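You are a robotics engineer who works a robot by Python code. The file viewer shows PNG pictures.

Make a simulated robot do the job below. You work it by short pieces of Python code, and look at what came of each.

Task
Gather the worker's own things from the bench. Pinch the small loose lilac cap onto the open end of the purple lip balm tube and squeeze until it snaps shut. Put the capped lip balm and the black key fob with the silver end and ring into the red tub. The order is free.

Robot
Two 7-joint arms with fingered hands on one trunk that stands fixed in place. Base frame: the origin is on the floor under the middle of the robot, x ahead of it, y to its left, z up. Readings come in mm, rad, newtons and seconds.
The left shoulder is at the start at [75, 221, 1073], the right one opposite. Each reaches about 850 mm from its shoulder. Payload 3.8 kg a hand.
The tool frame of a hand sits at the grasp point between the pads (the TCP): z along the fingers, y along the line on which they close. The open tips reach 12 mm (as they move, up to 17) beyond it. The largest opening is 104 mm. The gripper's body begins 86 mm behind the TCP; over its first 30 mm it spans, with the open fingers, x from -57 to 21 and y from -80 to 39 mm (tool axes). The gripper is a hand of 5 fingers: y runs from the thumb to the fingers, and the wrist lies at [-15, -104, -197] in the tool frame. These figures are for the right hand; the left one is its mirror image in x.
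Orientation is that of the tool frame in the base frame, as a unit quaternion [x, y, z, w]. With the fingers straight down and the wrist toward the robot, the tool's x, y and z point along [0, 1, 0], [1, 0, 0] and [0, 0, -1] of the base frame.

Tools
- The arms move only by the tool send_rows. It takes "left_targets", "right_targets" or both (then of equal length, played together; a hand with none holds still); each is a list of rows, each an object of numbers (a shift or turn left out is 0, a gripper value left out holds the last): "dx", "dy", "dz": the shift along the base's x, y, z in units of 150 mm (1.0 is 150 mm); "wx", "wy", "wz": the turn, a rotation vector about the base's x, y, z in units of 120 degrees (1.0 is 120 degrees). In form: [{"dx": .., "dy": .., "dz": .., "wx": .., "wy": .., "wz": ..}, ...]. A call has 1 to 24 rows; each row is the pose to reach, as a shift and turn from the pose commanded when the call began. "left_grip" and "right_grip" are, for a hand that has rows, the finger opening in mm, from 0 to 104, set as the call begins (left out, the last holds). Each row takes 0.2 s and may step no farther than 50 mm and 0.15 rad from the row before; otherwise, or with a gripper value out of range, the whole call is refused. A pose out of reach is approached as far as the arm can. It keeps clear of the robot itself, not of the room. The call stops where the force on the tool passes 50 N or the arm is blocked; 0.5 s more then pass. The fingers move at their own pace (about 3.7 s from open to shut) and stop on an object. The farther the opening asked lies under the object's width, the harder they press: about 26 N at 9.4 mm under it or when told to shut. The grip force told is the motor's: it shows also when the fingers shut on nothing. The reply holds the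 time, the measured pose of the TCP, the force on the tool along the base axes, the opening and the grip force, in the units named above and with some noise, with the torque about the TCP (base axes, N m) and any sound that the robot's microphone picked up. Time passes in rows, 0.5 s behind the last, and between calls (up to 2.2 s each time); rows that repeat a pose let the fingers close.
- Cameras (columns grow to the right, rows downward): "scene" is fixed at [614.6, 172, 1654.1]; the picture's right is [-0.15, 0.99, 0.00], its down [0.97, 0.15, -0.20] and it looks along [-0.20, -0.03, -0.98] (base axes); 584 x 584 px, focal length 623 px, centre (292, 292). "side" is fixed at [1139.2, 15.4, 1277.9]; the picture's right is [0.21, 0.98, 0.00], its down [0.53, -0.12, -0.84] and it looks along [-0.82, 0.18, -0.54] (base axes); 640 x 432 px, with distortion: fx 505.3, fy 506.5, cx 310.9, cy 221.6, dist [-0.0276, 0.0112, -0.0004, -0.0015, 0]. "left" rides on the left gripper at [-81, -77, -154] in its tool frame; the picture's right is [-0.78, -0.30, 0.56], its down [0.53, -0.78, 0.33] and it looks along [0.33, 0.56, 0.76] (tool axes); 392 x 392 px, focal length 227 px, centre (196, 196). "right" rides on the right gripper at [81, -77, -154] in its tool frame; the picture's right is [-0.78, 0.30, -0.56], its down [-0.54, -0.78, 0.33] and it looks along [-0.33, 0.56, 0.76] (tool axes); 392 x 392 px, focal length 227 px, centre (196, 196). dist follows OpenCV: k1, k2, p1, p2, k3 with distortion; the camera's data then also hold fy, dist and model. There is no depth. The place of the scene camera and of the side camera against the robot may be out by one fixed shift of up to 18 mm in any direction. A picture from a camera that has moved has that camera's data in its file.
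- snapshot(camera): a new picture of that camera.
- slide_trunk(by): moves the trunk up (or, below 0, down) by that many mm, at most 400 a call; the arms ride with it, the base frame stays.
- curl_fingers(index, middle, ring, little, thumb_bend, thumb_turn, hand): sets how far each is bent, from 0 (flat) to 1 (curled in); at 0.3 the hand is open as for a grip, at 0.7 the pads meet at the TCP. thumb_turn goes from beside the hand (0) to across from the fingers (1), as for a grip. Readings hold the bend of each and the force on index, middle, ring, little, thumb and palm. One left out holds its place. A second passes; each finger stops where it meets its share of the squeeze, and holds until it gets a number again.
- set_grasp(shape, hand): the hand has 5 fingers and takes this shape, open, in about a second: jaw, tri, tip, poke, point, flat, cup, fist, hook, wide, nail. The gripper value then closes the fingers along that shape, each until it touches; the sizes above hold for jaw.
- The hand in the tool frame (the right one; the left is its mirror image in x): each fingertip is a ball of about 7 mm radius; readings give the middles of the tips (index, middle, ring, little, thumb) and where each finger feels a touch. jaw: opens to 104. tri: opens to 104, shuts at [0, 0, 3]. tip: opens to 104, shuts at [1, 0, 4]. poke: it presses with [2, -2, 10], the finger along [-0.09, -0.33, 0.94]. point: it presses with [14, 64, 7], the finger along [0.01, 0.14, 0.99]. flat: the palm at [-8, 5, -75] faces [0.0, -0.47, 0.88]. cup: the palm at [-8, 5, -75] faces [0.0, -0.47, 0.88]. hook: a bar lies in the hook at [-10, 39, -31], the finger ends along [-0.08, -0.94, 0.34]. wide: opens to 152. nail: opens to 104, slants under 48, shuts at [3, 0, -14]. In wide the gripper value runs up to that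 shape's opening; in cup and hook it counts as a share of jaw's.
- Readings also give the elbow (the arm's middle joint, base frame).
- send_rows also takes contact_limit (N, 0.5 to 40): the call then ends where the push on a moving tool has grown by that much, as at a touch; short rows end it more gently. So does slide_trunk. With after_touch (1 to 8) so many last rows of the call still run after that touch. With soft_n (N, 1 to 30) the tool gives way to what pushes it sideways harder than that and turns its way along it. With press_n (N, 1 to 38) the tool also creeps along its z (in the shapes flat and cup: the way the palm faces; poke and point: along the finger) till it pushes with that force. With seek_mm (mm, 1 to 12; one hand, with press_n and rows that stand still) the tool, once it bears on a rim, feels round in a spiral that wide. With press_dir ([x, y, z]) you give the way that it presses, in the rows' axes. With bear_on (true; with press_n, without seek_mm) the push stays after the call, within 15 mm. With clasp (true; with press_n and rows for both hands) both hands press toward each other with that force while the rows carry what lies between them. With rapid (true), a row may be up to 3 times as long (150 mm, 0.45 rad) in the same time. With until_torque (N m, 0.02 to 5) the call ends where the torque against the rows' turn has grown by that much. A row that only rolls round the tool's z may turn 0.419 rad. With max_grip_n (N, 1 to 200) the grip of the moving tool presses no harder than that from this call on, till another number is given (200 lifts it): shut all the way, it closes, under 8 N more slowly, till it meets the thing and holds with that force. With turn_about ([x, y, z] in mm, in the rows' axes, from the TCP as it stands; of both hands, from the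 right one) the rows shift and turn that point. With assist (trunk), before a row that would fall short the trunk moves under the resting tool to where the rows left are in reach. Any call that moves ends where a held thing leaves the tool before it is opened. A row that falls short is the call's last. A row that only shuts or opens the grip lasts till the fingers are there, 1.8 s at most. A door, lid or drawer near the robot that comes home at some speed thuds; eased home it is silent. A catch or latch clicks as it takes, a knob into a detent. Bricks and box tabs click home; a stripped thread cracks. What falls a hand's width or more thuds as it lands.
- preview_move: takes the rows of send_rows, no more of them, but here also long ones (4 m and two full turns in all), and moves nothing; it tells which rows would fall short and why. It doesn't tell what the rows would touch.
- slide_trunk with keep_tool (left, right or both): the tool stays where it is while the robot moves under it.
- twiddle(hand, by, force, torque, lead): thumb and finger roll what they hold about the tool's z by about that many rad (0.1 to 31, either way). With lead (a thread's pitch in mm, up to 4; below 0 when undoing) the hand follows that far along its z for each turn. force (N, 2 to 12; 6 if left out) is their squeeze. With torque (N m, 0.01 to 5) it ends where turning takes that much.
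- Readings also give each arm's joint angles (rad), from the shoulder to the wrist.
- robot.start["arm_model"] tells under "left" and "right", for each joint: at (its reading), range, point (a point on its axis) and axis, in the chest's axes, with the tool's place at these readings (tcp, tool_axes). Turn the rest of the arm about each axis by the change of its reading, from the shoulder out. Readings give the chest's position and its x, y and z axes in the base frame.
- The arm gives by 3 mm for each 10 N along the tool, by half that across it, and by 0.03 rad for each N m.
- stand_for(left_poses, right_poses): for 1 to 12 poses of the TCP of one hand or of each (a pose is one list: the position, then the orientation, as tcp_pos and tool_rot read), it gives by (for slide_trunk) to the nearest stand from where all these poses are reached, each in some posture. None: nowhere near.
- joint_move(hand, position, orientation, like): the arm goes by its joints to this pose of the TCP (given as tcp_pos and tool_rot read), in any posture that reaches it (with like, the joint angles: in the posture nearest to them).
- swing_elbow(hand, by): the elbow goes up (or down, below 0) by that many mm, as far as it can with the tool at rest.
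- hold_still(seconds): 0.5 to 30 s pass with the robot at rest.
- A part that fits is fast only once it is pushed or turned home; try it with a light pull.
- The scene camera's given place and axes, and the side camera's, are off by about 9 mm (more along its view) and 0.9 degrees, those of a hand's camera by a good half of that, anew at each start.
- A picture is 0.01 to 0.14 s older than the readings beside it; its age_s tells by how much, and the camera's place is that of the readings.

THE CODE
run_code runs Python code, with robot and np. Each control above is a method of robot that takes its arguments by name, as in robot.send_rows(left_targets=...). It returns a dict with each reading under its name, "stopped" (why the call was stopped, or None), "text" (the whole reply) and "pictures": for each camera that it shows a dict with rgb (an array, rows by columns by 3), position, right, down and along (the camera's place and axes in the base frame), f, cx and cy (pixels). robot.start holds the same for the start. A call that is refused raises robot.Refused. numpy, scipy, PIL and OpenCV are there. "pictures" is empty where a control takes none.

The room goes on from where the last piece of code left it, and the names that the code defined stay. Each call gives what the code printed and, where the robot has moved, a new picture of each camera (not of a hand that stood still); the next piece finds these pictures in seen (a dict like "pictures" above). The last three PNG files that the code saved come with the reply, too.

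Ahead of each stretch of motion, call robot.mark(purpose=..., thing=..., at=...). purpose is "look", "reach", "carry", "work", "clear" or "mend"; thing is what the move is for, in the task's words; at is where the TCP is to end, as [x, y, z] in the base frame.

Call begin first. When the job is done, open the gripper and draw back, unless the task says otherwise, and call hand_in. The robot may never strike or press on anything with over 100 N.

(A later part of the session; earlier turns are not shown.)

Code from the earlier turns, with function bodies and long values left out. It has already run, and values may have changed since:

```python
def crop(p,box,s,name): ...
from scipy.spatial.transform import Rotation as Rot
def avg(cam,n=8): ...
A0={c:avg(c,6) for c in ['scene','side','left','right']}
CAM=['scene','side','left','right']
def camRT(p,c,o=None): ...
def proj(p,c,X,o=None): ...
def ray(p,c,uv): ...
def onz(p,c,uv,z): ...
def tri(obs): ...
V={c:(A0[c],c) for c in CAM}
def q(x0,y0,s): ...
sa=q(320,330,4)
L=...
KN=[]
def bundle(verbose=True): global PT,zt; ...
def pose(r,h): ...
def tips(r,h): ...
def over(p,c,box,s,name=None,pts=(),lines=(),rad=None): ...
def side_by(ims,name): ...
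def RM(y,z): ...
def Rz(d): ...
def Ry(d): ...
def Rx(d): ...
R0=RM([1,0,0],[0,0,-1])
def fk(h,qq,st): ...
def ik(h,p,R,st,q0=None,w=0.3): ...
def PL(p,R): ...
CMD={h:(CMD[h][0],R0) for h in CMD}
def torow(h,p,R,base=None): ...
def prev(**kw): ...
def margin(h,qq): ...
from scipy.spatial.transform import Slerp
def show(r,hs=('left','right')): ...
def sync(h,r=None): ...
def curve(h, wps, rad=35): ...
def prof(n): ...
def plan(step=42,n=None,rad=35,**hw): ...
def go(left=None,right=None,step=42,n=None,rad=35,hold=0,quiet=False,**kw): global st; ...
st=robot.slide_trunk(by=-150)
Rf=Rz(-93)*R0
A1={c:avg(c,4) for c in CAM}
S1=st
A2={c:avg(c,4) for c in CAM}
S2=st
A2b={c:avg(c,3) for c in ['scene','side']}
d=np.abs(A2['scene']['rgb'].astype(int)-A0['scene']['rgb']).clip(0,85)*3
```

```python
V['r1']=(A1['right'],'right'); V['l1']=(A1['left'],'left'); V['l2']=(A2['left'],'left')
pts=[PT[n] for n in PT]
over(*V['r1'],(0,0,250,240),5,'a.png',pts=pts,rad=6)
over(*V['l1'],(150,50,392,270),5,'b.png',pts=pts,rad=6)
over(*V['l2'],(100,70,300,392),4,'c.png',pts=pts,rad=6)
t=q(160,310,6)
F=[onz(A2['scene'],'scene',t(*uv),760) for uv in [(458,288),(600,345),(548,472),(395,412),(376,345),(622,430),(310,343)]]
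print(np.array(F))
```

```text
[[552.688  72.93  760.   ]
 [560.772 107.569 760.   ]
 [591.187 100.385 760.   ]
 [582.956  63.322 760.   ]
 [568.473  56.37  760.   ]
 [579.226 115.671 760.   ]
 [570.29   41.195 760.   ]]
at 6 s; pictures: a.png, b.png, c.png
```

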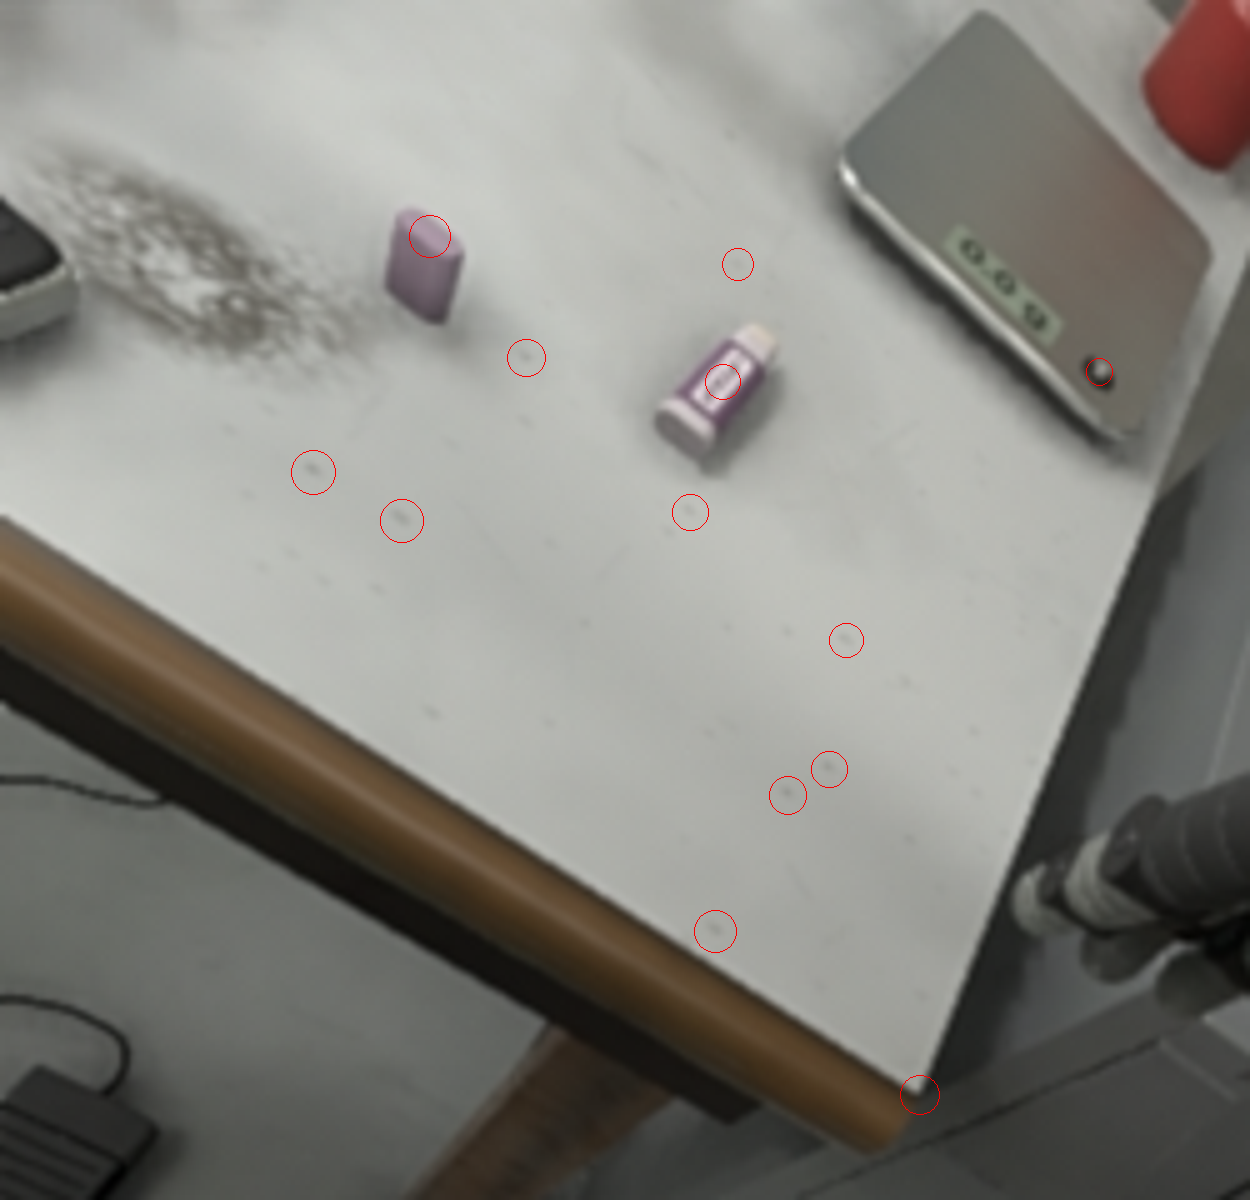

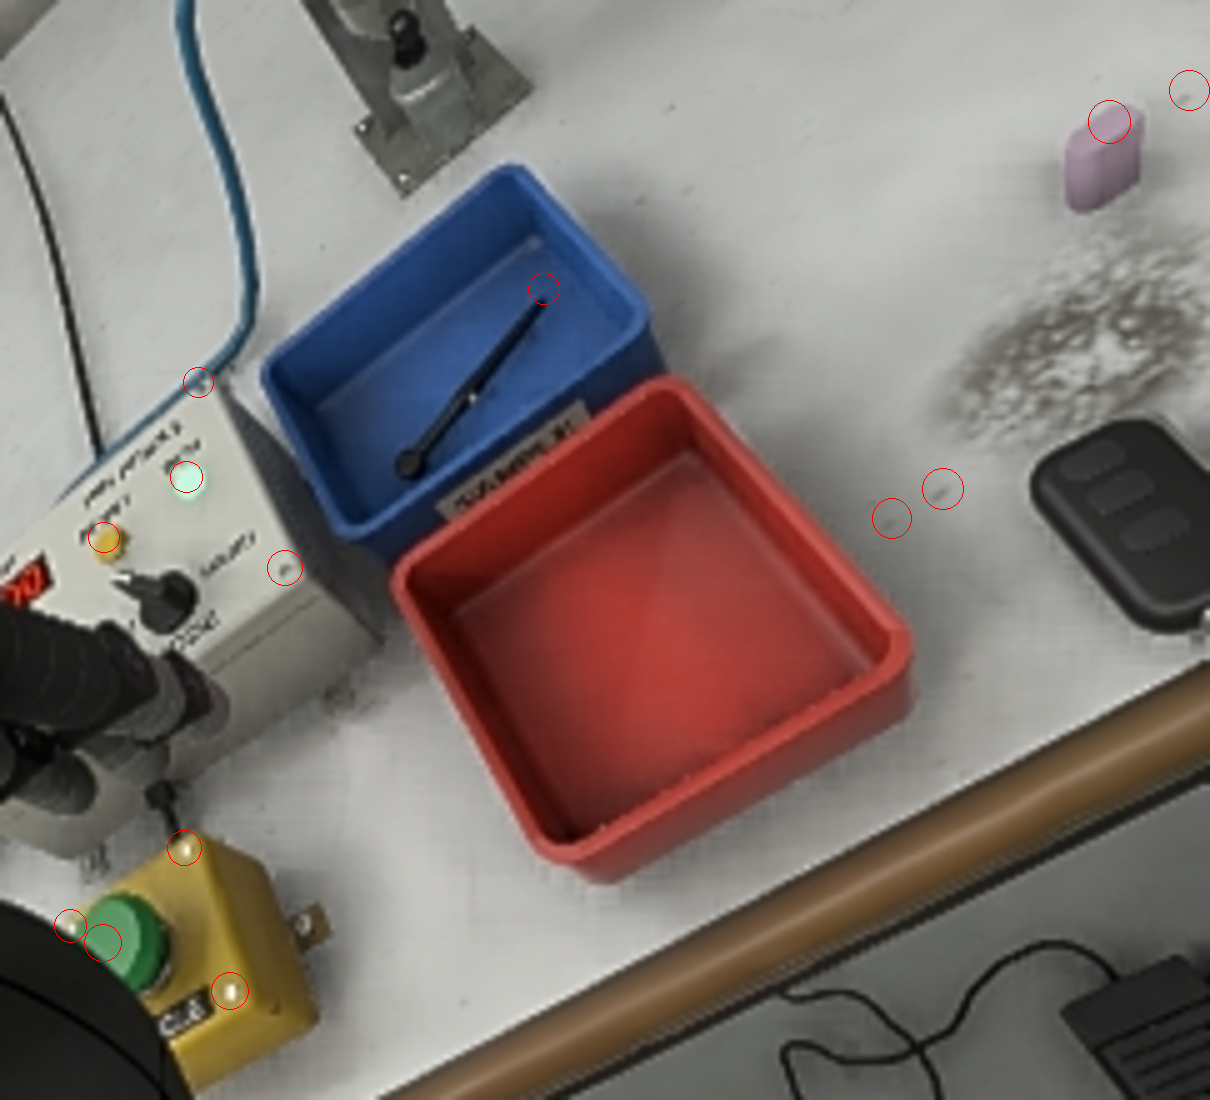

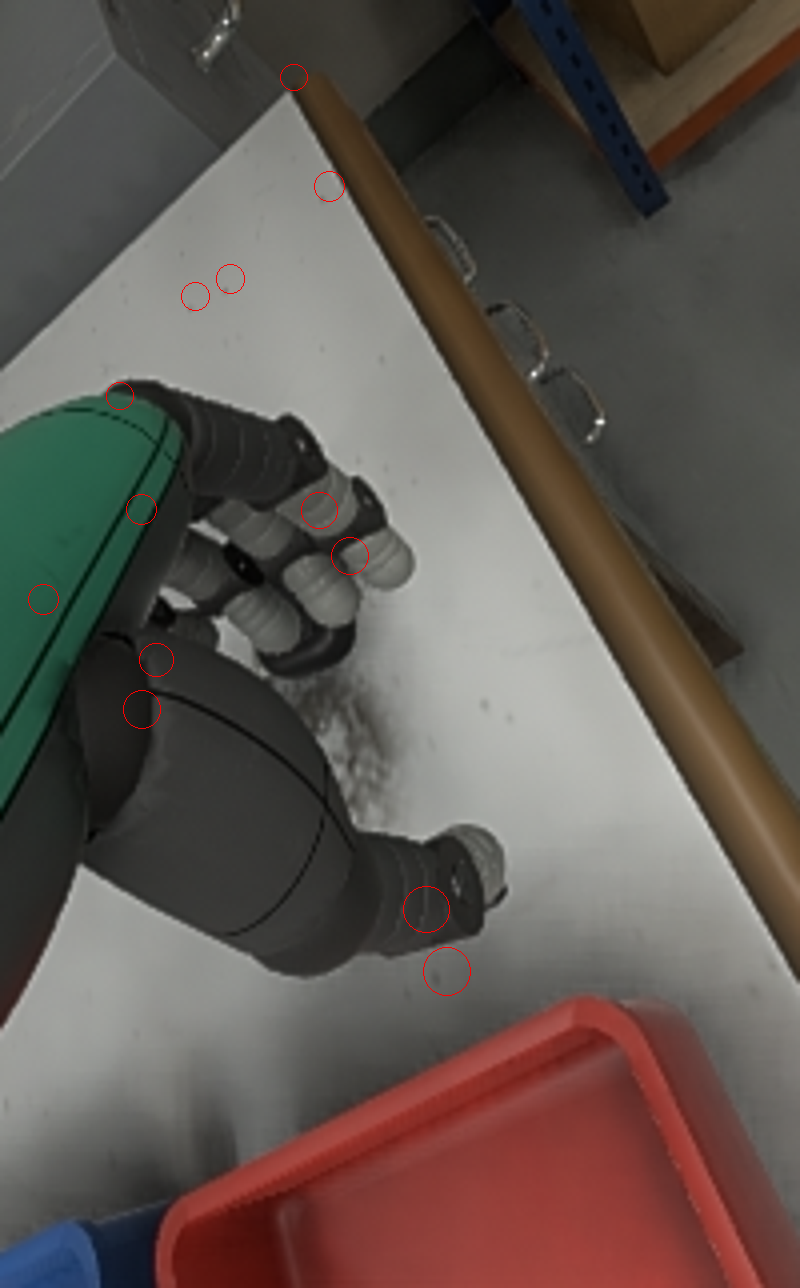

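```python
a=q(0,0,5)
for n,uv in dict(cap=(430,233),T1=(526,356),T2=(313,468),T3=(401,518),T11=(689,510),T8=(846,638),T7=(829,767),T6=(787,792),T9=(715,929),Tcorner=(920,1096),tare=(1098,372),label=(722,379)).items(): L[n]['r1']=a(*uv)
a=q(150,50,5)
for n,uv in dict(cap=(1108,128),T1=(1185,98),T4=(940,494),T5=(888,524),pin=(545,297),run=(187,481),reset=(107,543),scr1=(285,570),scr2=(200,386),scr4=(185,850),scr6=(231,992)).items(): L[n]['l1']=a(*uv)
a=q(100,70,4)
for n,uv in dict(Tcorner=(290,92),T6=(226,290),T7=(191,308),T5=(436,978)).items(): L[n]['l2']=a(*uv)
bundle(False)
for uv in [(381,359),(485,705),(510,718),(322,348),(409,993)]:
    X=onz(*V['l2'],a(*uv),zt); print(uv,X,proj(*V['scene'],X),proj(*V['side'],X))
```

```text
zt 748.5835796991257 3.2177718603831824 sd first pt [0.973 1.135 3.229]
{'scene': array([-10.058,  10.598,  22.102,  -0.003,  -0.004,   0.004]), 'side': array([-0.239, 20.788, -4.906,  0.   ,  0.004,  0.003]), 'left': array([ -2.39 ,  -8.292, -10.176,   0.008,  -0.004,  -0.002]), 'right': array([-0.637,  4.427,  5.013,  0.003, -0.005, -0.001])}
(381, 359) [518.597  18.45  748.584] [[205.703 327.896]] [[227.985 282.15 ]]
(485, 705) [536.82  148.683 748.584] [[294.051 354.033]] [[310.601 277.957]]
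(510, 718) [531.73  155.681 748.584] [[299.472 351.209]] [[314.15 275.4 ]]
(322, 348) [537.384  -5.728 748.584] [[186.665 338.357]] [[213.291 291.932]]
(409, 993) [589.366 204.287 748.584] [[327.893 397.181]] [[353.236 294.122]]
at 6 s; pictures: none, as the robot has not moved
```

```python
from scipy import ndimage as ndi
def dog(p):
    g=p['rgb'].astype(float).mean(2); return ndi.gaussian_filter(g,2.2)-ndi.gaussian_filter(g,0.8), g
def speck(p,uv,rad=2,th=0.8):
    D,g=dog(p); x,y=int(uv[0]),int(uv[1])
    if not(7<x<g.shape[1]-8 and 7<y<g.shape[0]-8): return None
    w=D[y-rad:y+rad+1,x-rad:x+rad+1]; j,i=np.unravel_index(w.argmax(),w.shape); x+=i-rad;y+=j-rad
    if D[y,x]<th or D[y,x]<D[y-1:y+2,x-1:x+2].max(): return None
    pa=g[y-4:y+5,x-4:x+5]
    if pa.std()>7 or pa.mean()<90: return None
    dx=.5*(D[y,x-1]-D[y,x+1])/(D[y,x-1]-2*D[y,x]+D[y,x+1]); dy=.5*(D[y-1,x]-D[y+1,x])/(D[y-1,x]-2*D[y,x]+D[y+1,x])
    return (x+dx+.5,y+dy+.5)
for k,uv in enumerate([(381,359),(485,705),(510,718),(322,348),(409,993)]):
    X=onz(*V['l2'],a(*uv),zt); d={'l2':a(*uv)}
    for v,p in[('scene',A2['scene']),('scene',A0['scene']),('side',A2['side']),('r1',A1['right']),('l1',A1['left'])]:
        s=speck(p,proj(*V[v],X)[0])
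        if s: d[v]=s
    print(d)
    if len(d)>1: L['T2%d'%k]=d
for n in L:
    if n[0]=='T' and n!='Tcorner':
        for v in L[n]:
            s=speck(V[v][0],L[n][v],1)
            if s: L[n][v]=s
bundle()
side_by([over(A2['side'],'side',(270,190,370,275),7,pts=tips(S2,'left'),rad=7),over(A2['left'],'left',(140,170,250,310),5,pts=tips(S2,'left'),rad=7)],'a.png')
side_by([over(A1['side'],'side',(70,140,150,220),7,pts=tips(S1,'right'),rad=7),over(A1['side'],'side',(410,100,490,180),7,pts=tips(S1,'left'),rad=7)],'b.png')
side_by([over(A1['scene'],'scene',(30,140,130,280),6,pts=tips(S1,'right'),rad=7),over(A1['scene'],'scene',(465,235,565,385),6,pts=tips(S1,'left'),rad=7)],'c.png')
```

```text
{'l2': (195.25, 159.75), 'scene': (np.float64(206.72235770621154), np.float64(327.9227857980518)), 'side': (np.float64(228.9261720478295), np.float64(282.10193124662754)), 'r1': (np.float64(86.3876732616362), np.float64(142.61285991349075))}
{'l2': (221.25, 246.25), 'side': (np.float64(310.8131749448461), np.float64(278.11929002863894))}
{'l2': (227.5, 249.5), 'side': (np.float64(314.61193212806285), np.float64(275.63512025970783))}
{'l2': (180.5, 157.0), 'scene': (np.float64(187.5980997146269), np.float64(338.46979338061084)), 'side': (np.float64(214.1938851586913), np.float64(291.7319825828729)), 'r1': (np.float64(109.76354858959346), np.float64(144.53096604012842))}
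{'l2': (202.25, 318.25)}
zt 748.3926146529282 3.2406977732130913 sd first pt [0.962 1.122 3.252]
{'scene': array([-9.428, 10.749, 21.605, -0.002, -0.005,  0.005]), 'side': array([ 0.008, 22.243, -5.666,  0.002,  0.003,  0.003]), 'left': array([ -2.262,  -8.028, -10.022,   0.009,  -0.004,  -0.001]), 'right': array([-0.042,  5.795,  5.069,  0.005, -0.006, -0.001])}
cap [639.5  98.4 772.4] {'scene': [-0.3, -0.3], 'side': [-0.2, -0.1], 'right': [-0.1, -0.1], 'left': [-0.7, 0.1], 'r1': [-0.1, 0.3], 'l1': [-0.3, -0.2]}
T1 [650.1  67.5 748.4] {'scene': [0.0, 0.1], 'side': [0.1, 0.1], 'right': [-0.0, -0.1], 'left': [0.2, 0.2], 'r1': [-0.3, -0.1], 'l1': [0.1, -0.4]}
T2 [562.7  81.3 748.4] {'scene': [-0.0, 0.1], 'side': [0.1, 0.1], 'right': [-0.1, -0.0], 'r1': [0.0, 0.2]}
T3 [566.7  58.2 748.4] {'scene': [0.0, 0.0], 'side': [-0.1, 0.0], 'right': [0.0, -0.1], 'r1': [-0.1, 0.0]}
T4 [579.9 188.3 748.4] {'scene': [-0.1, 0.1], 'side': [-0.0, -0.1], 'left': [-0.1, 0.3], 'l1': [0.1, -0.1]}
T5 [580.3 203.9 748.4] {'scene': [0.2, 0.1], 'side': [-0.1, 0.2], 'left': [-0.2, 0.5], 'l1': [0.2, -0.0], 'l2': [-0.1, -0.1]}
label [689.   18.2 760.2] {'scene': [0.2, 0.0], 'side': [-0.1, -0.0], 'right': [-0.1, -0.3], 'r1': [0.1, 0.2]}
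Tcorner [ 499.7 -152.7  748.3] {'scene': [-0.1, -0.0], 'side': [-0.0, -0.1], 'right': [-0.3, 0.1], 'r1': [-0.0, -0.5], 'l2': [-0.2, -0.5]}
T6 [566.6 -72.3 748.4] {'scene': [-0.1, -0.0], 'side': [0.1, 0.0], 'right': [-0.1, -0.1], 'r1': [0.1, 0.0], 'l2': [0.1, 0.0]}
T7 [585.5 -79.6 748.4] {'scene': [-0.0, -0.0], 'side': [0.0, 0.2], 'right': [-0.0, -0.1], 'r1': [0.1, -0.0], 'l2': [0.3, -0.1]}
T8 [638.  -63.1 748.4] {'scene': [0.1, -0.0], 'side': [0.2, 0.1], 'right': [0.1, 0.0], 'r1': [0.1, 0.1]}
T9 [509.9 -73.8 748.4] {'scene': [0.1, 0.3], 'side': [0.2, -0.3], 'right': [0.1, 0.1], 'r1': [0.2, 0.1]}
T10 [763.   43.1 748.4] {'scene': [-0.0, 0.0], 'side': [0.0, -0.1]}
T11 [640.6   1.9 748.4] {'scene': [-0.2, -0.1], 'side': [0.0, -0.1], 'right': [0.1, -0.3], 'r1': [-0.1, 0.0]}
tare [854.5 -96.4 768. ] {'scene': [0.1, 0.0], 'right': [-0.0, 0.1], 'r1': [0.2, -0.0]}
run [721.9 385.5 812.8] {'scene': [0.1, 0.0], 'side': [0.1, -0.1], 'left': [0.2, 0.0], 'l1': [0.1, -0.1]}
reset [721.8 426.6 814.8] {'scene': [0.1, -0.1], 'side': [-0.2, 0.2], 'left': [-0.1, 0.2], 'l1': [-0.2, -0.3]}
green [564.4 474.3 817.1] {'scene': [-0.0, -0.1], 'side': [0.1, 0.0], 'left': [-0.1, -0.1]}
scr1 [656.1 365.5 810.7] {'scene': [-0.1, -0.0], 'side': [0.3, -0.1], 'left': [0.1, -0.1], 'l1': [0.1, 0.1]}
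scr2 [763.7 365.8 810.9] {'scene': [0.0, 0.1], 'side': [-0.1, 0.0], 'left': [-0.0, 0.1], 'l1': [-0.1, 0.0]}
scr3 [763.4 522.9 811.3] {'scene': [-0.1, -0.1], 'side': [0.1, -0.0]}
scr4 [592.3 446.4 795. ] {'scene': [0.0, 0.1], 'side': [0.1, -0.1], 'left': [0.2, 0.1], 'l1': [0.1, 0.0]}
scr5 [592.1 502.5 793.6] {'scene': [0.1, 0.1], 'side': [-0.0, -0.1], 'left': [0.3, 0.0]}
scr6 [537.  446.7 794.7] {'scene': [-0.0, 0.2], 'side': [-0.2, -0.0], 'left': [-0.1, 0.1], 'l1': [-0.0, 0.1]}
pin [740.6 239.7 756.2] {'scene': [-0.0, -0.4], 'side': [0.1, 0.2], 'left': [0.0, 0.1], 'l1': [-0.2, -0.5]}
T20 [518.2  19.5 748.4] {'l2': [0.1, 0.3], 'scene': [0.0, -0.0], 'side': [-0.2, 0.1], 'r1': [-0.0, 0.1]}
T21 [536.8 148.6 748.4] {'l2': [-0.0, -0.0], 'side': [0.0, -0.0]}
T22 [531.8 155.8 748.4] {'l2': [-0.0, 0.1], 'side': [-0.1, -0.1]}
T23 [537.1  -4.8 748.4] {'l2': [0.1, 0.1], 'scene': [0.1, -0.0], 'side': [-0.0, 0.1], 'r1': [0.1, 0.1]}
at 6 s; pictures: a.png, b.png, c.png
```

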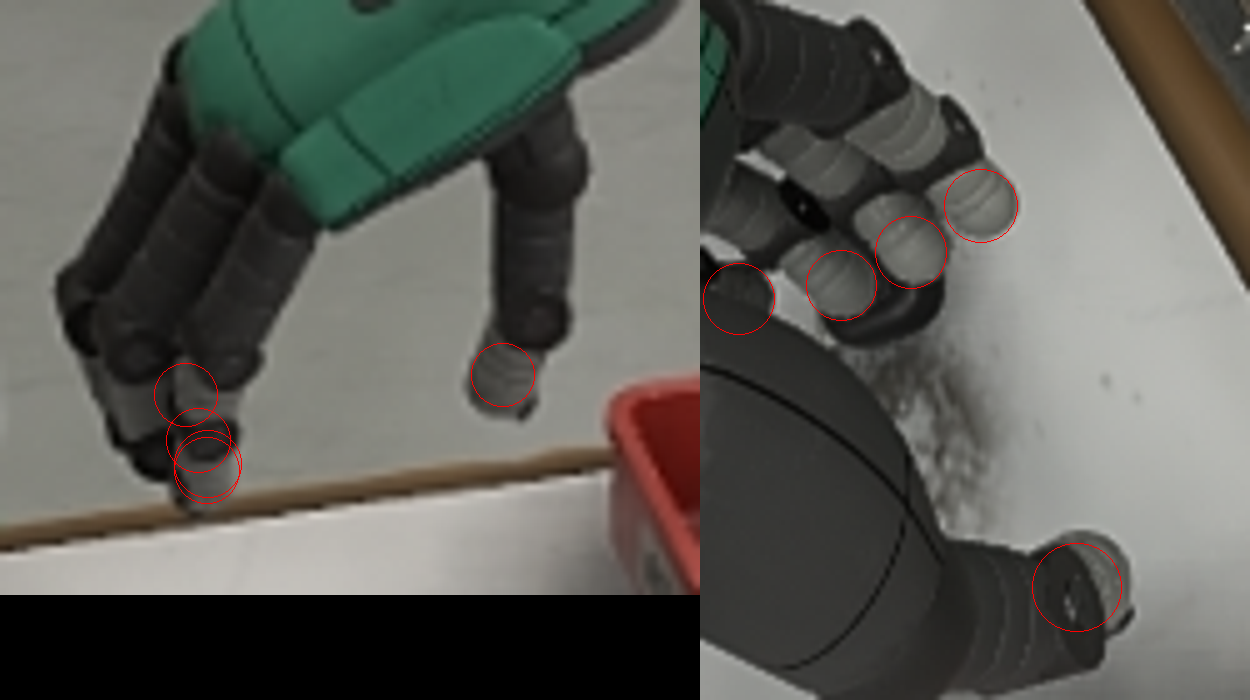

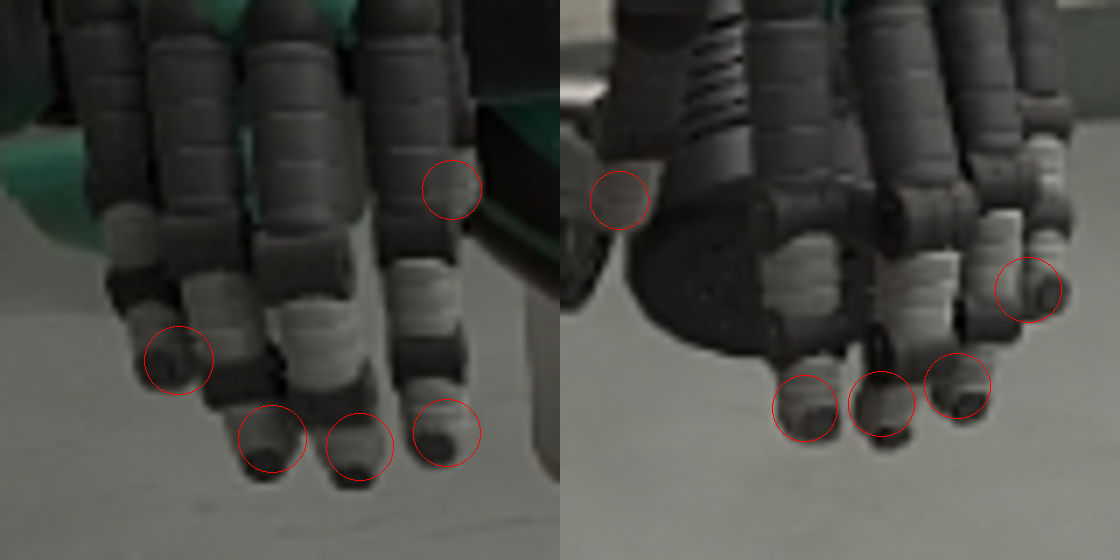

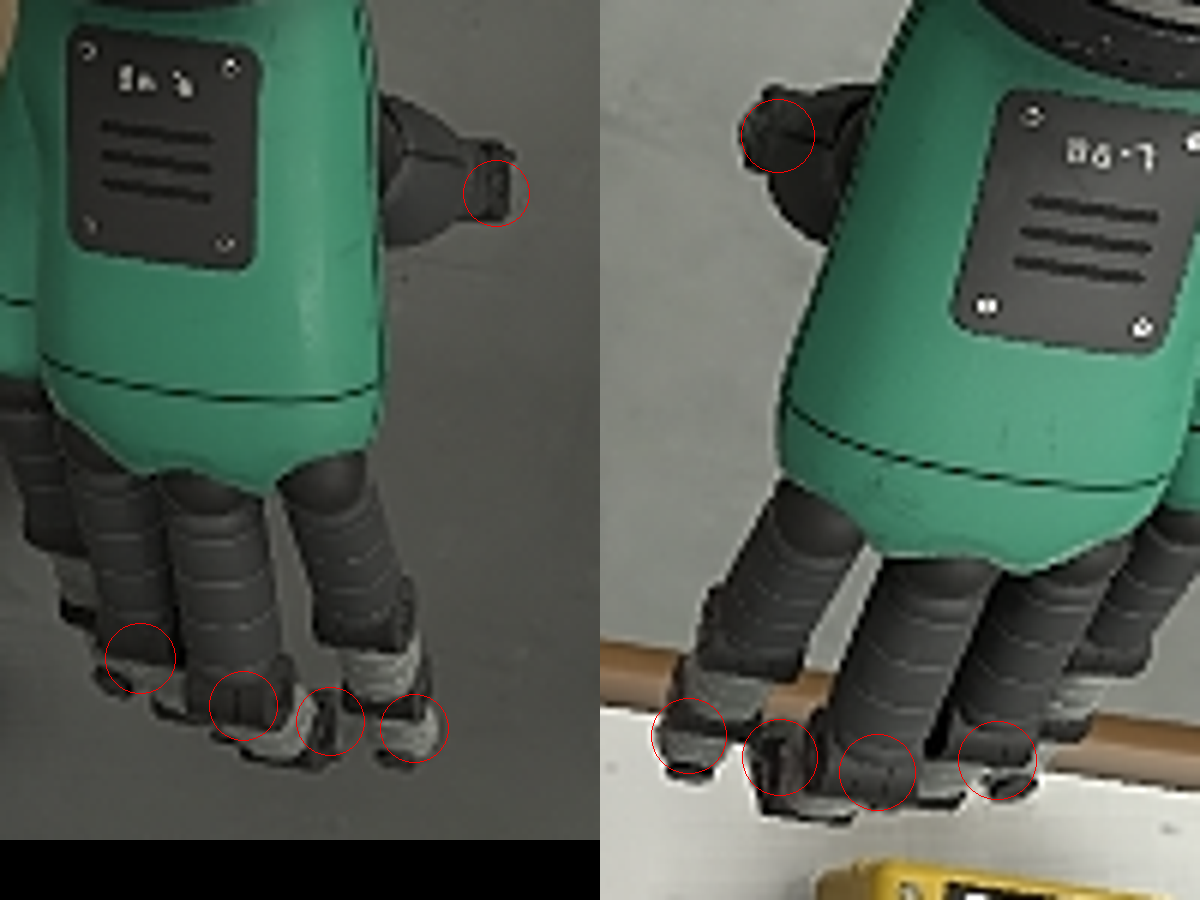

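```python
KN.clear()
T2=tips(S2,'left'); a=q(140,170,5)
for i,uv in [(0,(282,203)),(1,(210,250)),(2,(140,283)),(4,(386,575))]: KN.append(('l2',T2[i],a(*uv),1.0))
KN.append(('side',T2[4],q(270,190,7)(500,386),0.7))
Tr=tips(S1,'right');Tl=tips(S1,'left')
KN+= [('side',Tr[0],q(70,140,7)(437,432),.7),('side',Tr[1],q(70,140,7)(355,451),.7),('side',Tl[0],q(410,100,7)(248,408),.7),('side',Tl[1],q(410,100,7)(322,408),.7),
('scene',Tr[0],q(30,140,6)(408,730),.7),('scene',Tl[0],q(465,235,6)(93,738),.7)]
bundle(False); print(PT['cap'],PT['label'])
t=q(160,310,6)
F=np.array([onz(A2['scene'],'scene',t(*uv),zt+11) for uv in [(458,288),(600,345),(548,474),(395,414),(376,345),(622,430),(310,343)]])
ax=(F[1]-F[0])+(F[2]-F[3]); ax/=np.linalg.norm(ax); cl=np.array([ax[1],-ax[0],0])
fc=ax*((F[4]+F[5])/2@ax)+cl*(F[:4].mean(0)@cl); print(fc,ax,(F[2]+F[3]-F[0]-F[1])@cl/2,(F[5]-F[4])@ax)
yawf=np.degrees(np.arctan2(cl[1],cl[0])); print(yawf)
Rf=Rz(yawf)*R0; gf=fc-7*ax; gf[2]=zt+13
prev(left=[(gf+[0,0,40],Rf),(gf,Rf)])
robot.mark(purpose='reach',thing='black key fob',at=gf.tolist())
r=go(left=[(gf+[-3,3,42],Rf),(gf+[0,0,28],Rf)],left_grip=46,rad=20)
A3={c:avg(c,3) for c in ['scene','side','left']}; S3=st
box=[fc+ax*i*30+cl*j*16+[0,0,zt+11] for i,j in[(1,1),(1,-1),(-1,-1),(-1,1),(1,1)]]
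side_by([over(A3['left'],'left',(130,140,290,320),4,lines=[box]),over(A3['side'],'side',(210,220,340,350),5,lines=[box])],'a.png')
```

```text
zt 749.3666258763559 0.5745665355456484 sd first pt [0.543 0.536 0.717]
{'scene': array([-10.679,   9.572,  23.541,  -0.004,  -0.003,   0.004]), 'side': array([-0.215, 21.213, -3.286,  0.002,  0.004,  0.003]), 'left': array([ -2.441,  -7.41 , -10.016,   0.01 ,  -0.004,  -0.001]), 'right': array([-0.63 ,  4.186,  4.964,  0.004, -0.006, -0.001])}
[638.899  99.02  773.298] [688.253  19.148 761.119]
[574.441  83.826   0.   ] [0.223 0.975 0.   ] 31.92872875791959 60.292792422708985
-12.889739700312095
every row is in reach
left fingertips at the last pose, as now bent (base frame): [[607.0, 64.0, 757.0], [611.0, 81.0, 757.0], [615.0, 96.0, 761.0], [620.0, 111.0, 773.0], [539.0, 86.0, 758.0]]
left err [ 3.1  1.  -2.4] [-0.39  0.13 -0.02]
t 9.2 stopped: None
  left_tcp_pos [576.0, 78.0, 788.0]
  left_tool_rot [0.782, 0.623, -0.003, 0.002]
  left_contact_force [0.1, 0.7, 0.2]
  left_ft_torque [0.0, 0.01, -0.03]
  left_grip_width 46.2
  left_gripper_force 0.1
  left_shape jaw
  left_bend [0.53, 0.52, 0.52, 0.52, 0.51, 1.0]
  left_finger forces [0.0, 0.0, 0.1, 0.0, 0.0, 0.0]
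  left_fingertips [[-6.0, 29.8, 4.3], [11.0, 29.9, 3.8], [27.3, 31.1, -0.3], [41.4, 31.4, -12.0], [0.1, -30.9, 2.5]]
  left_joint angles [1.747, 0.668, -0.878, 2.107, 0.99, -1.752, 0.908]
  left_elbow [386.9, 384.1, 816.5]
  left joints allow a turn about the tool's z of [3.491, -2.618]
  chest position [113.2, 0.8, 900.2]
at 9 s; pictures: scene, left, side, a.png
```

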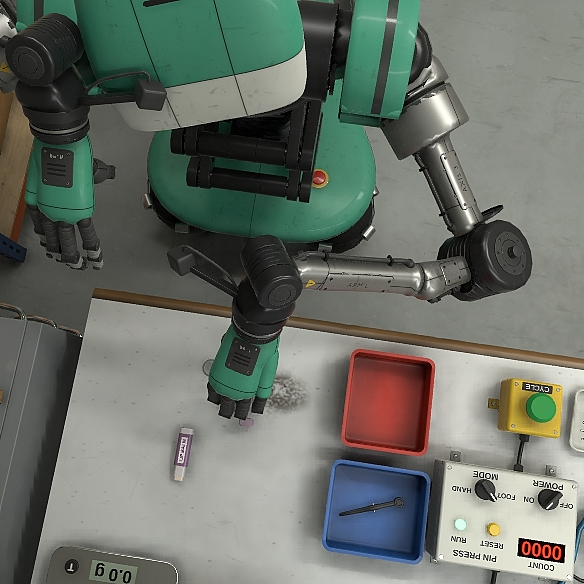

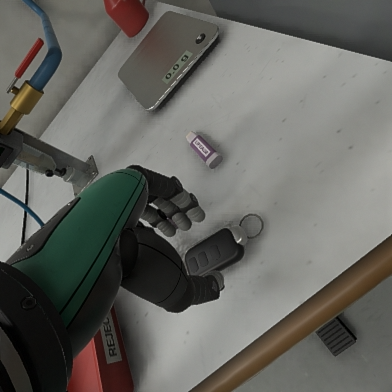

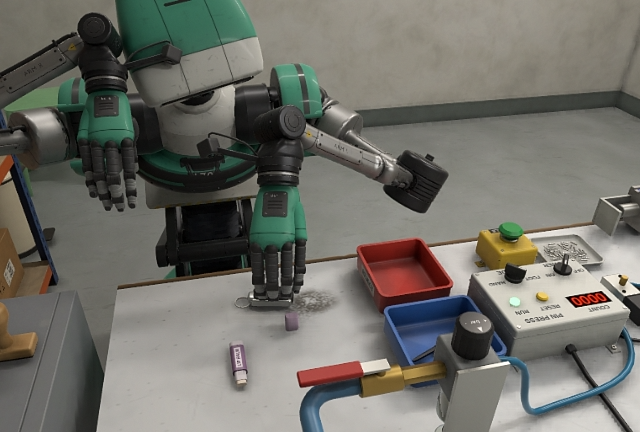

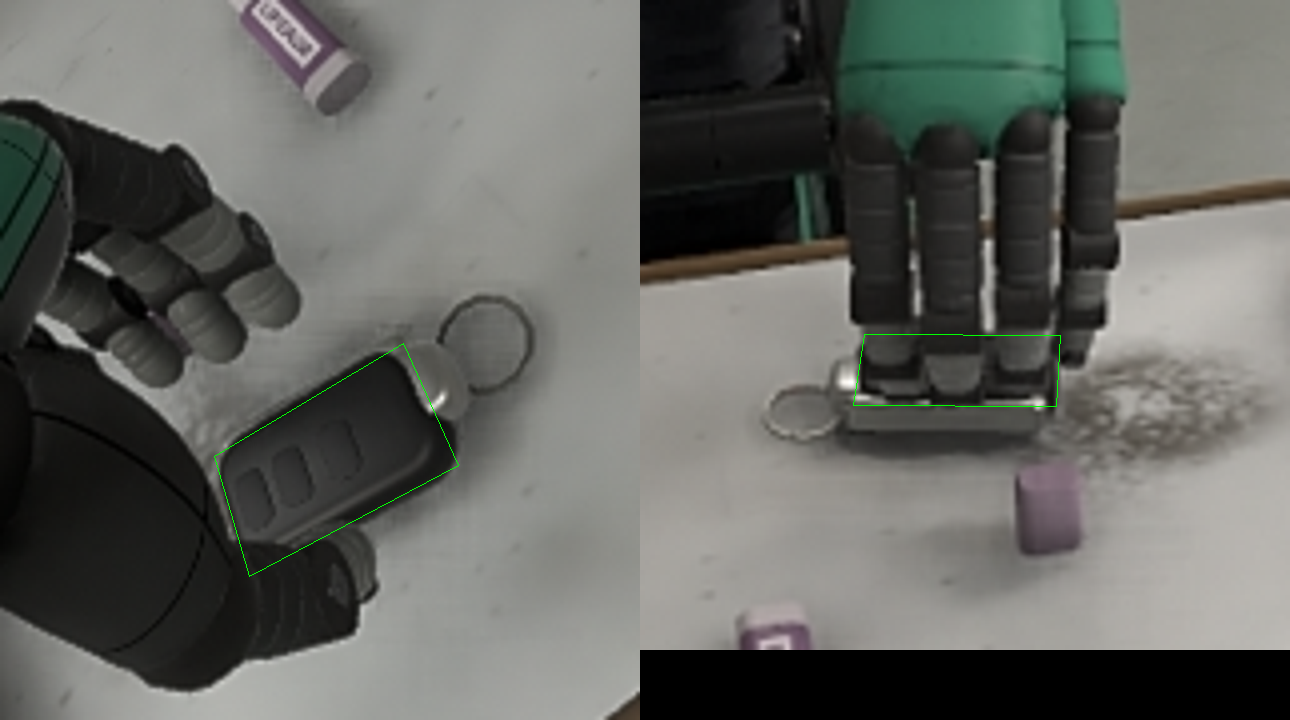

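```python
CMD['left']=(CMD['left'][0]+[2.5,0.6,-1.8],CMD['left'][1]); CMD['right']=(np.array([416.2,-110.2,887.8]),R0)
r=go(left=[(gf+[0.5,0,0],Rf)],n=4,contact_limit=4)
if not r['stopped']:
    r=go(left=[CMD['left']],n=2,left_grip=18,max_grip_n=14)
```

```text
left err [-0.7 -0.6  0.2] [-0.39  0.13 -0.02]
t 10.8 stopped: None
  left_tcp_pos [572.7, 76.4, 762.6]
  left_tool_rot [0.782, 0.623, -0.003, 0.002]
  left_contact_force [0.1, 0.5, -0.1]
  left_ft_torque [0.03, 0.02, -0.02]
  left_grip_width 46.2
  left_gripper_force 0.1
  left_shape jaw
  left_bend [0.53, 0.52, 0.52, 0.52, 0.51, 1.0]
  left_finger forces [0.0, 0.0, 0.0, 0.1, 0.0, 0.0]
  left_fingertips [[-6.0, 29.8, 4.3], [11.0, 29.9, 3.8], [27.3, 31.1, -0.3], [41.4, 31.4, -12.0], [0.1, -30.9, 2.5]]
  left_joint angles [1.688, 0.693, -0.904, 2.14, 0.942, -1.709, 0.92]
  left_elbow [376.3, 390.8, 806.5]
  left joints allow a turn about the tool's z of [3.665, -2.443]
  chest position [113.1, 0.8, 900.2]
left err [-0.8 -0.7  0.1] [-0.39  0.13 -0.02]
t 11.9 stopped: None
  left_tcp_pos [572.6, 76.3, 762.5]
  left_tool_rot [0.782, 0.623, -0.003, 0.002]
  left_contact_force [0.3, -0.2, -0.3]
  left_mean force [0.06, 0.06, 0.26]
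  left_ft_torque [0.0, 0.02, -0.01]
  left_grip_width 31.5
  left_gripper_force 14.2
  left_shape jaw
  left_bend [0.59, 0.6, 0.61, 0.62, 0.58, 1.0]
  left_finger forces [6.8, 3.3, 1.8, 0.1, 12.0, 0.0]
  left_fingertips [[-6.0, 21.3, 3.1], [10.3, 21.8, 3.1], [28.3, 20.5, 0.8], [42.5, 19.3, -11.7], [-1.2, -21.1, 1.6]]
  left_touch [[-5.5, 16.9, 3.4], [10.3, 16.1, 3.5], [26.9, 14.4, 1.3], None, [-1.6, -15.4, 2.2]]
  left_joint angles [1.688, 0.693, -0.904, 2.14, 0.942, -1.709, 0.92]
  left_elbow [376.3, 390.8, 806.5]
  left joints allow a turn about the tool's z of [3.665, -2.443]
  chest position [113.1, 0.8, 900.2]
at 12 s; pictures: scene, left, side
```

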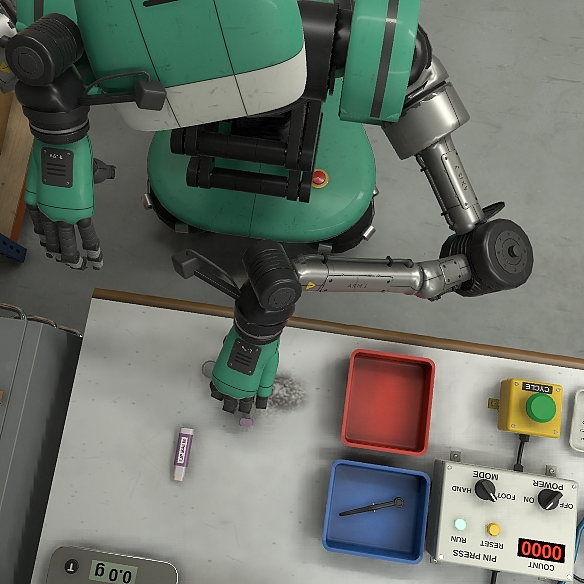

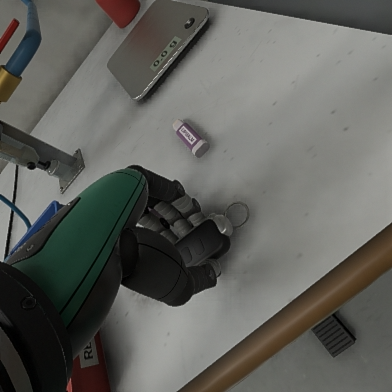

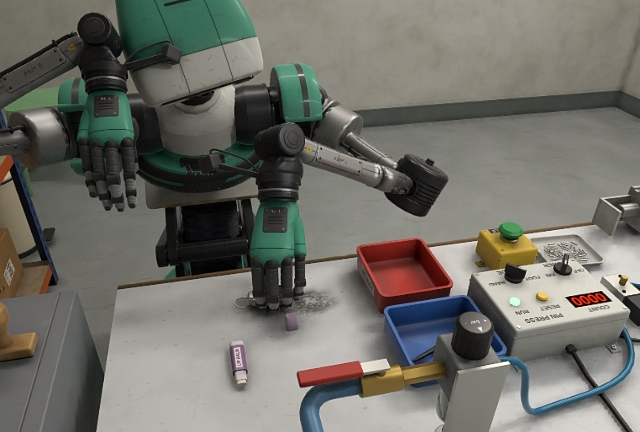

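```python
A4={c:avg(c,4) for c in ['left']}; S4=st
zr=zt+38
for n,uv in dict(near1=(165,92),near2=(420,131),left1=(443,160),left2=(413,465),far1=(385,486),far2=(125,450),right1=(104,425),right2=(136,115)).items():
    print(n,onz(A0['scene'],'scene',sa(*uv),zr))
a=q(100,70,4)
for uv in [(545,1042),(215,1215),(640,1085),(740,1280)]: print(onz(*V['l2'],a(*uv),zr))
print('floor corners',[onz(*V['l2'],a(*uv),zt+2) for uv in [(615,1050),(285,1213)]])
Rt=Rz(-90)*R0
prev(left=[(gf+[0,0,60],Rf),([583,290,825],Rt),([583,290,765],Rt)])
print(ik('left',np.array([583,290,765.]),Rt,st))
```

```text
near1 [525.373 238.979 787.367]
near2 [525.734 325.444 787.367]
left1 [534.252 334.11  787.367]
left2 [634.727 334.851 787.367]
far1 [642.732 326.511 787.367]
far2 [643.968 240.879 787.367]
right1 [637.055 233.01  787.367]
right2 [534.505 230.3   787.367]
[539.757 230.336 787.367]
[631.664 232.63  787.367]
[525.173 242.83  787.367]
[523.002 272.05  787.367]
floor corners [array([541.651, 234.839, 751.367]), array([643.13 , 236.537, 751.367])]
every row is in reach
left fingertips at the last pose, as now bent (base frame): [[576.0, 268.0, 762.0], [593.0, 269.0, 762.0], [610.0, 270.0, 764.0], [625.0, 271.0, 777.0], [581.0, 311.0, 763.0]]
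(array([ 1.789,  1.109, -0.937,  1.529,  2.018, -1.655, -1.086]), np.float64(0.0031801844841527578), array([[147.6  , 152.8  , 880.76 ],
       [147.604, 221.8  , 880.759],
       [184.877, 300.288, 869.257],
       [297.459, 472.662, 852.806],
       [401.365, 465.938, 884.846],
       [597.938, 394.417, 962.236],
       [597.992, 361.334, 918.342]]))
at 12 s; pictures: scene, side
```

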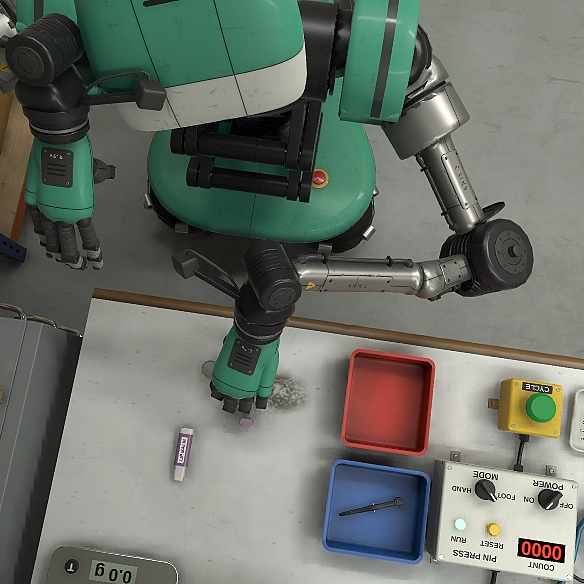

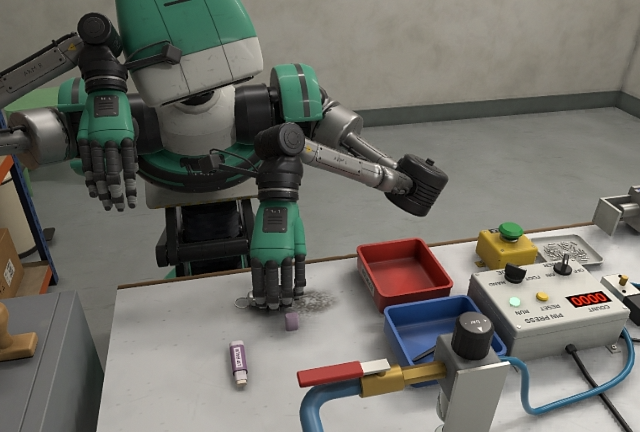

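```python
robot.mark(purpose='carry',thing='black key fob',at=[584,292,765])
r=go(left=[(gf+[0,5,60],Rf),([582,230,836],Rz(-72)*R0),([584,292,828],Rt),([584,292,803],Rt)],rad=30,step=38)
A5={c:avg(c,3) for c in ['scene','side','left']}; S5=st
rim=[[525,231,zr],[643,232,zr],[643,334,zr],[525,334,zr],[525,231,zr]]
side_by([over(A5['left'],'left',(110,140,330,392),3,lines=[rim]),over(A5['side'],'side',(340,180,480,330),5,lines=[rim],pts=tips(st,'left'),rad=7)],'a.png')
```

```text
left err [-0.6 -1.  -0.9] [ 0.11  0.23 -0.  ]
t 15.8 stopped: None
  left_tcp_pos [583.4, 291.0, 802.1]
  left_tool_rot [1.0, 0.0, -0.002, -0.001]
  left_contact_force [0.5, 0.4, 0.3]
  left_ft_torque [0.03, 0.01, 0.02]
  left_grip_width 28.0
  left_gripper_force 14.3
  left_shape jaw
  left_bend [0.59, 0.6, 0.61, 0.64, 0.58, 1.0]
  left_finger forces [6.7, 3.7, 2.6, 0.0, 13.1, 0.0]
  left_fingertips [[-6.6, 21.5, 4.7], [10.3, 19.7, 3.5], [27.3, 19.8, 0.1], [42.9, 17.8, -12.3], [-0.1, -22.7, 2.9]]
  left_touch [[-6.0, 15.8, 3.8], [11.3, 14.4, 3.8], [27.1, 13.9, 0.1], None, [1.1, -17.1, 2.2]]
  left_joint angles [1.698, 0.991, -0.656, 1.487, 1.904, -1.834, -0.997]
  left_elbow [320.4, 455.5, 837.4]
  left joints allow a turn about the tool's z of [1.396, -4.189]
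  chest position [112.9, 0.9, 900.7]
at 16 s; pictures: scene, left, side, a.png
```

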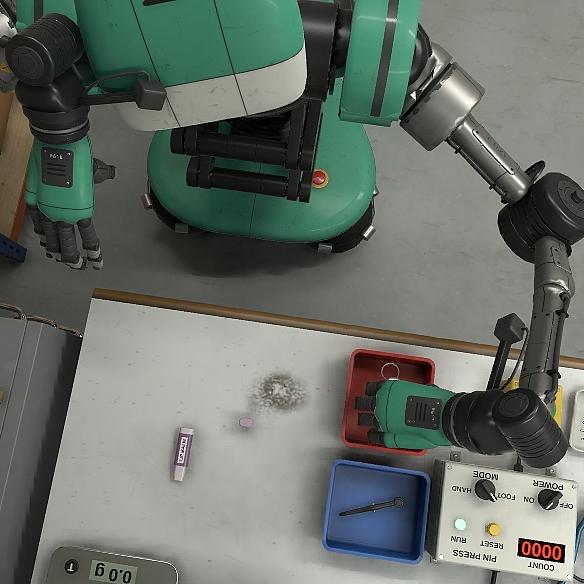

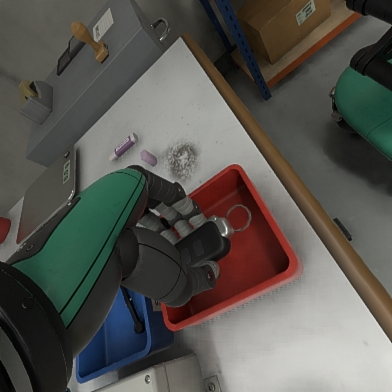

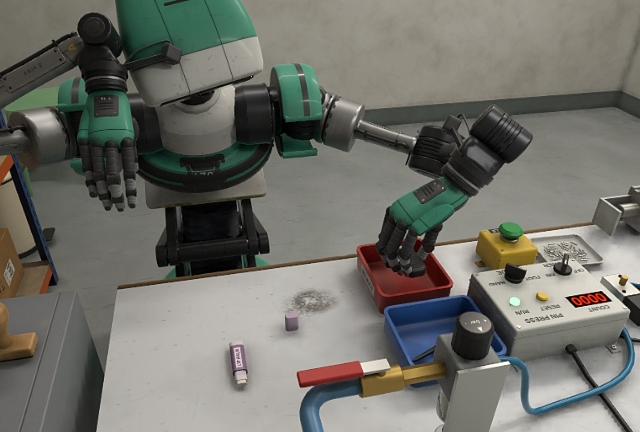

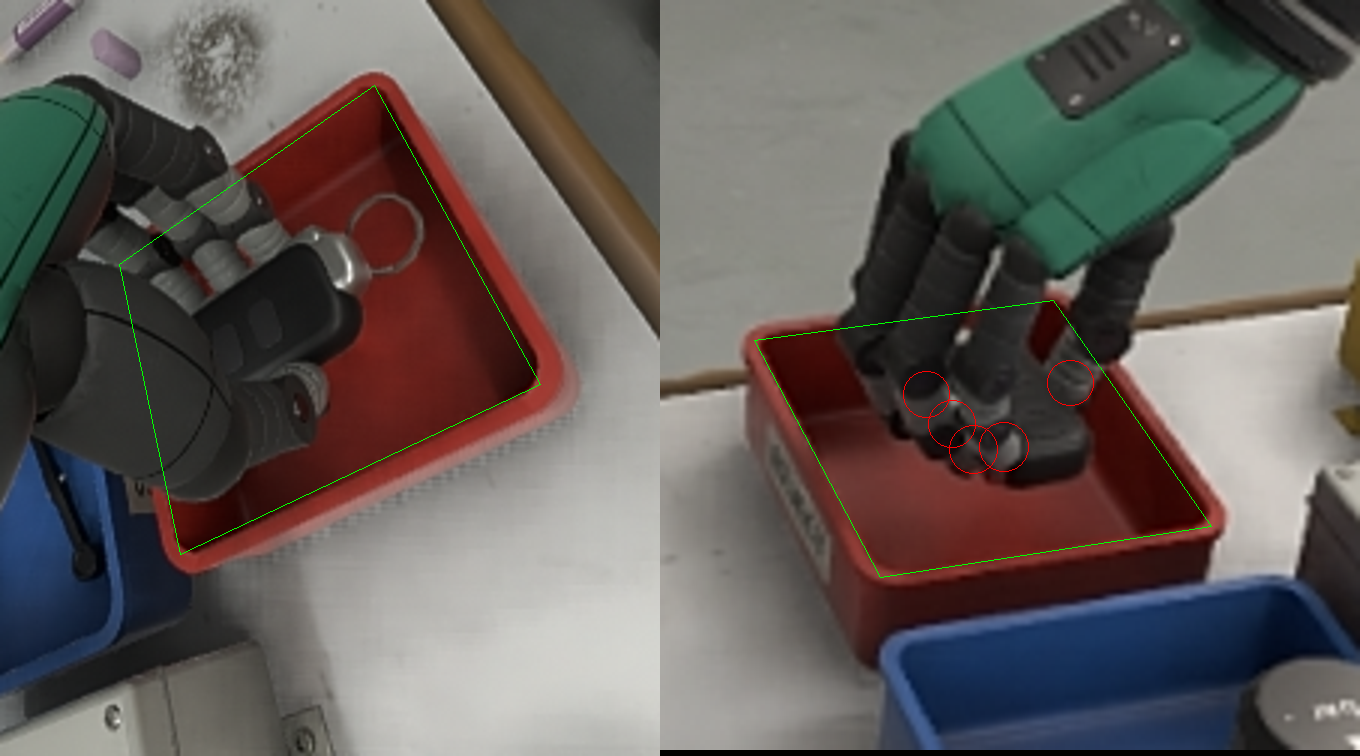

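```python
r=go(left=[([584.5,294,763.5],Rt)],n=6,contact_limit=2.5)
```

```text
t 18.2 stopped: stopped in row 6 (left hand): the force on the tool changed by as much as was asked; the commanded pose now lies on the row's line, as far along as the tool got
  left_tcp_pos [584.0, 293.7, 765.9]
  left_tool_rot [1.0, 0.0, -0.002, -0.001]
  left_contact_force [-1.5, 0.4, -0.2]
  left_ft_torque [0.01, -0.01, -0.02]
  left_grip_width 28.1
  left_gripper_force 14.3
  left_shape jaw
  left_bend [0.6, 0.6, 0.61, 0.64, 0.58, 1.0]
  left_finger forces [7.1, 3.4, 2.0, 0.0, 12.4, 0.0]
  left_fingertips [[-6.6, 21.5, 4.7], [10.3, 19.7, 3.5], [27.5, 19.7, 0.6], [42.9, 17.8, -12.3], [-0.1, -22.7, 2.9]]
  left_touch [[-6.0, 16.6, 4.2], [10.9, 15.4, 4.3], [27.1, 13.9, -0.2], None, [-0.4, -17.7, 3.9]]
  left_joint angles [1.604, 1.021, -0.651, 1.517, 1.888, -1.773, -1.049]
  left_elbow [307.7, 462.0, 824.4]
  left joints allow a turn about the tool's z of [1.745, -4.189]
  chest position [112.9, 0.9, 900.6]
  stopped in row 6 (left hand) the force on the tool changed by as much as was asked; the commanded pose now lies on the row's line, as far along as the tool got
at 18 s; pictures: scene, left, side
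```

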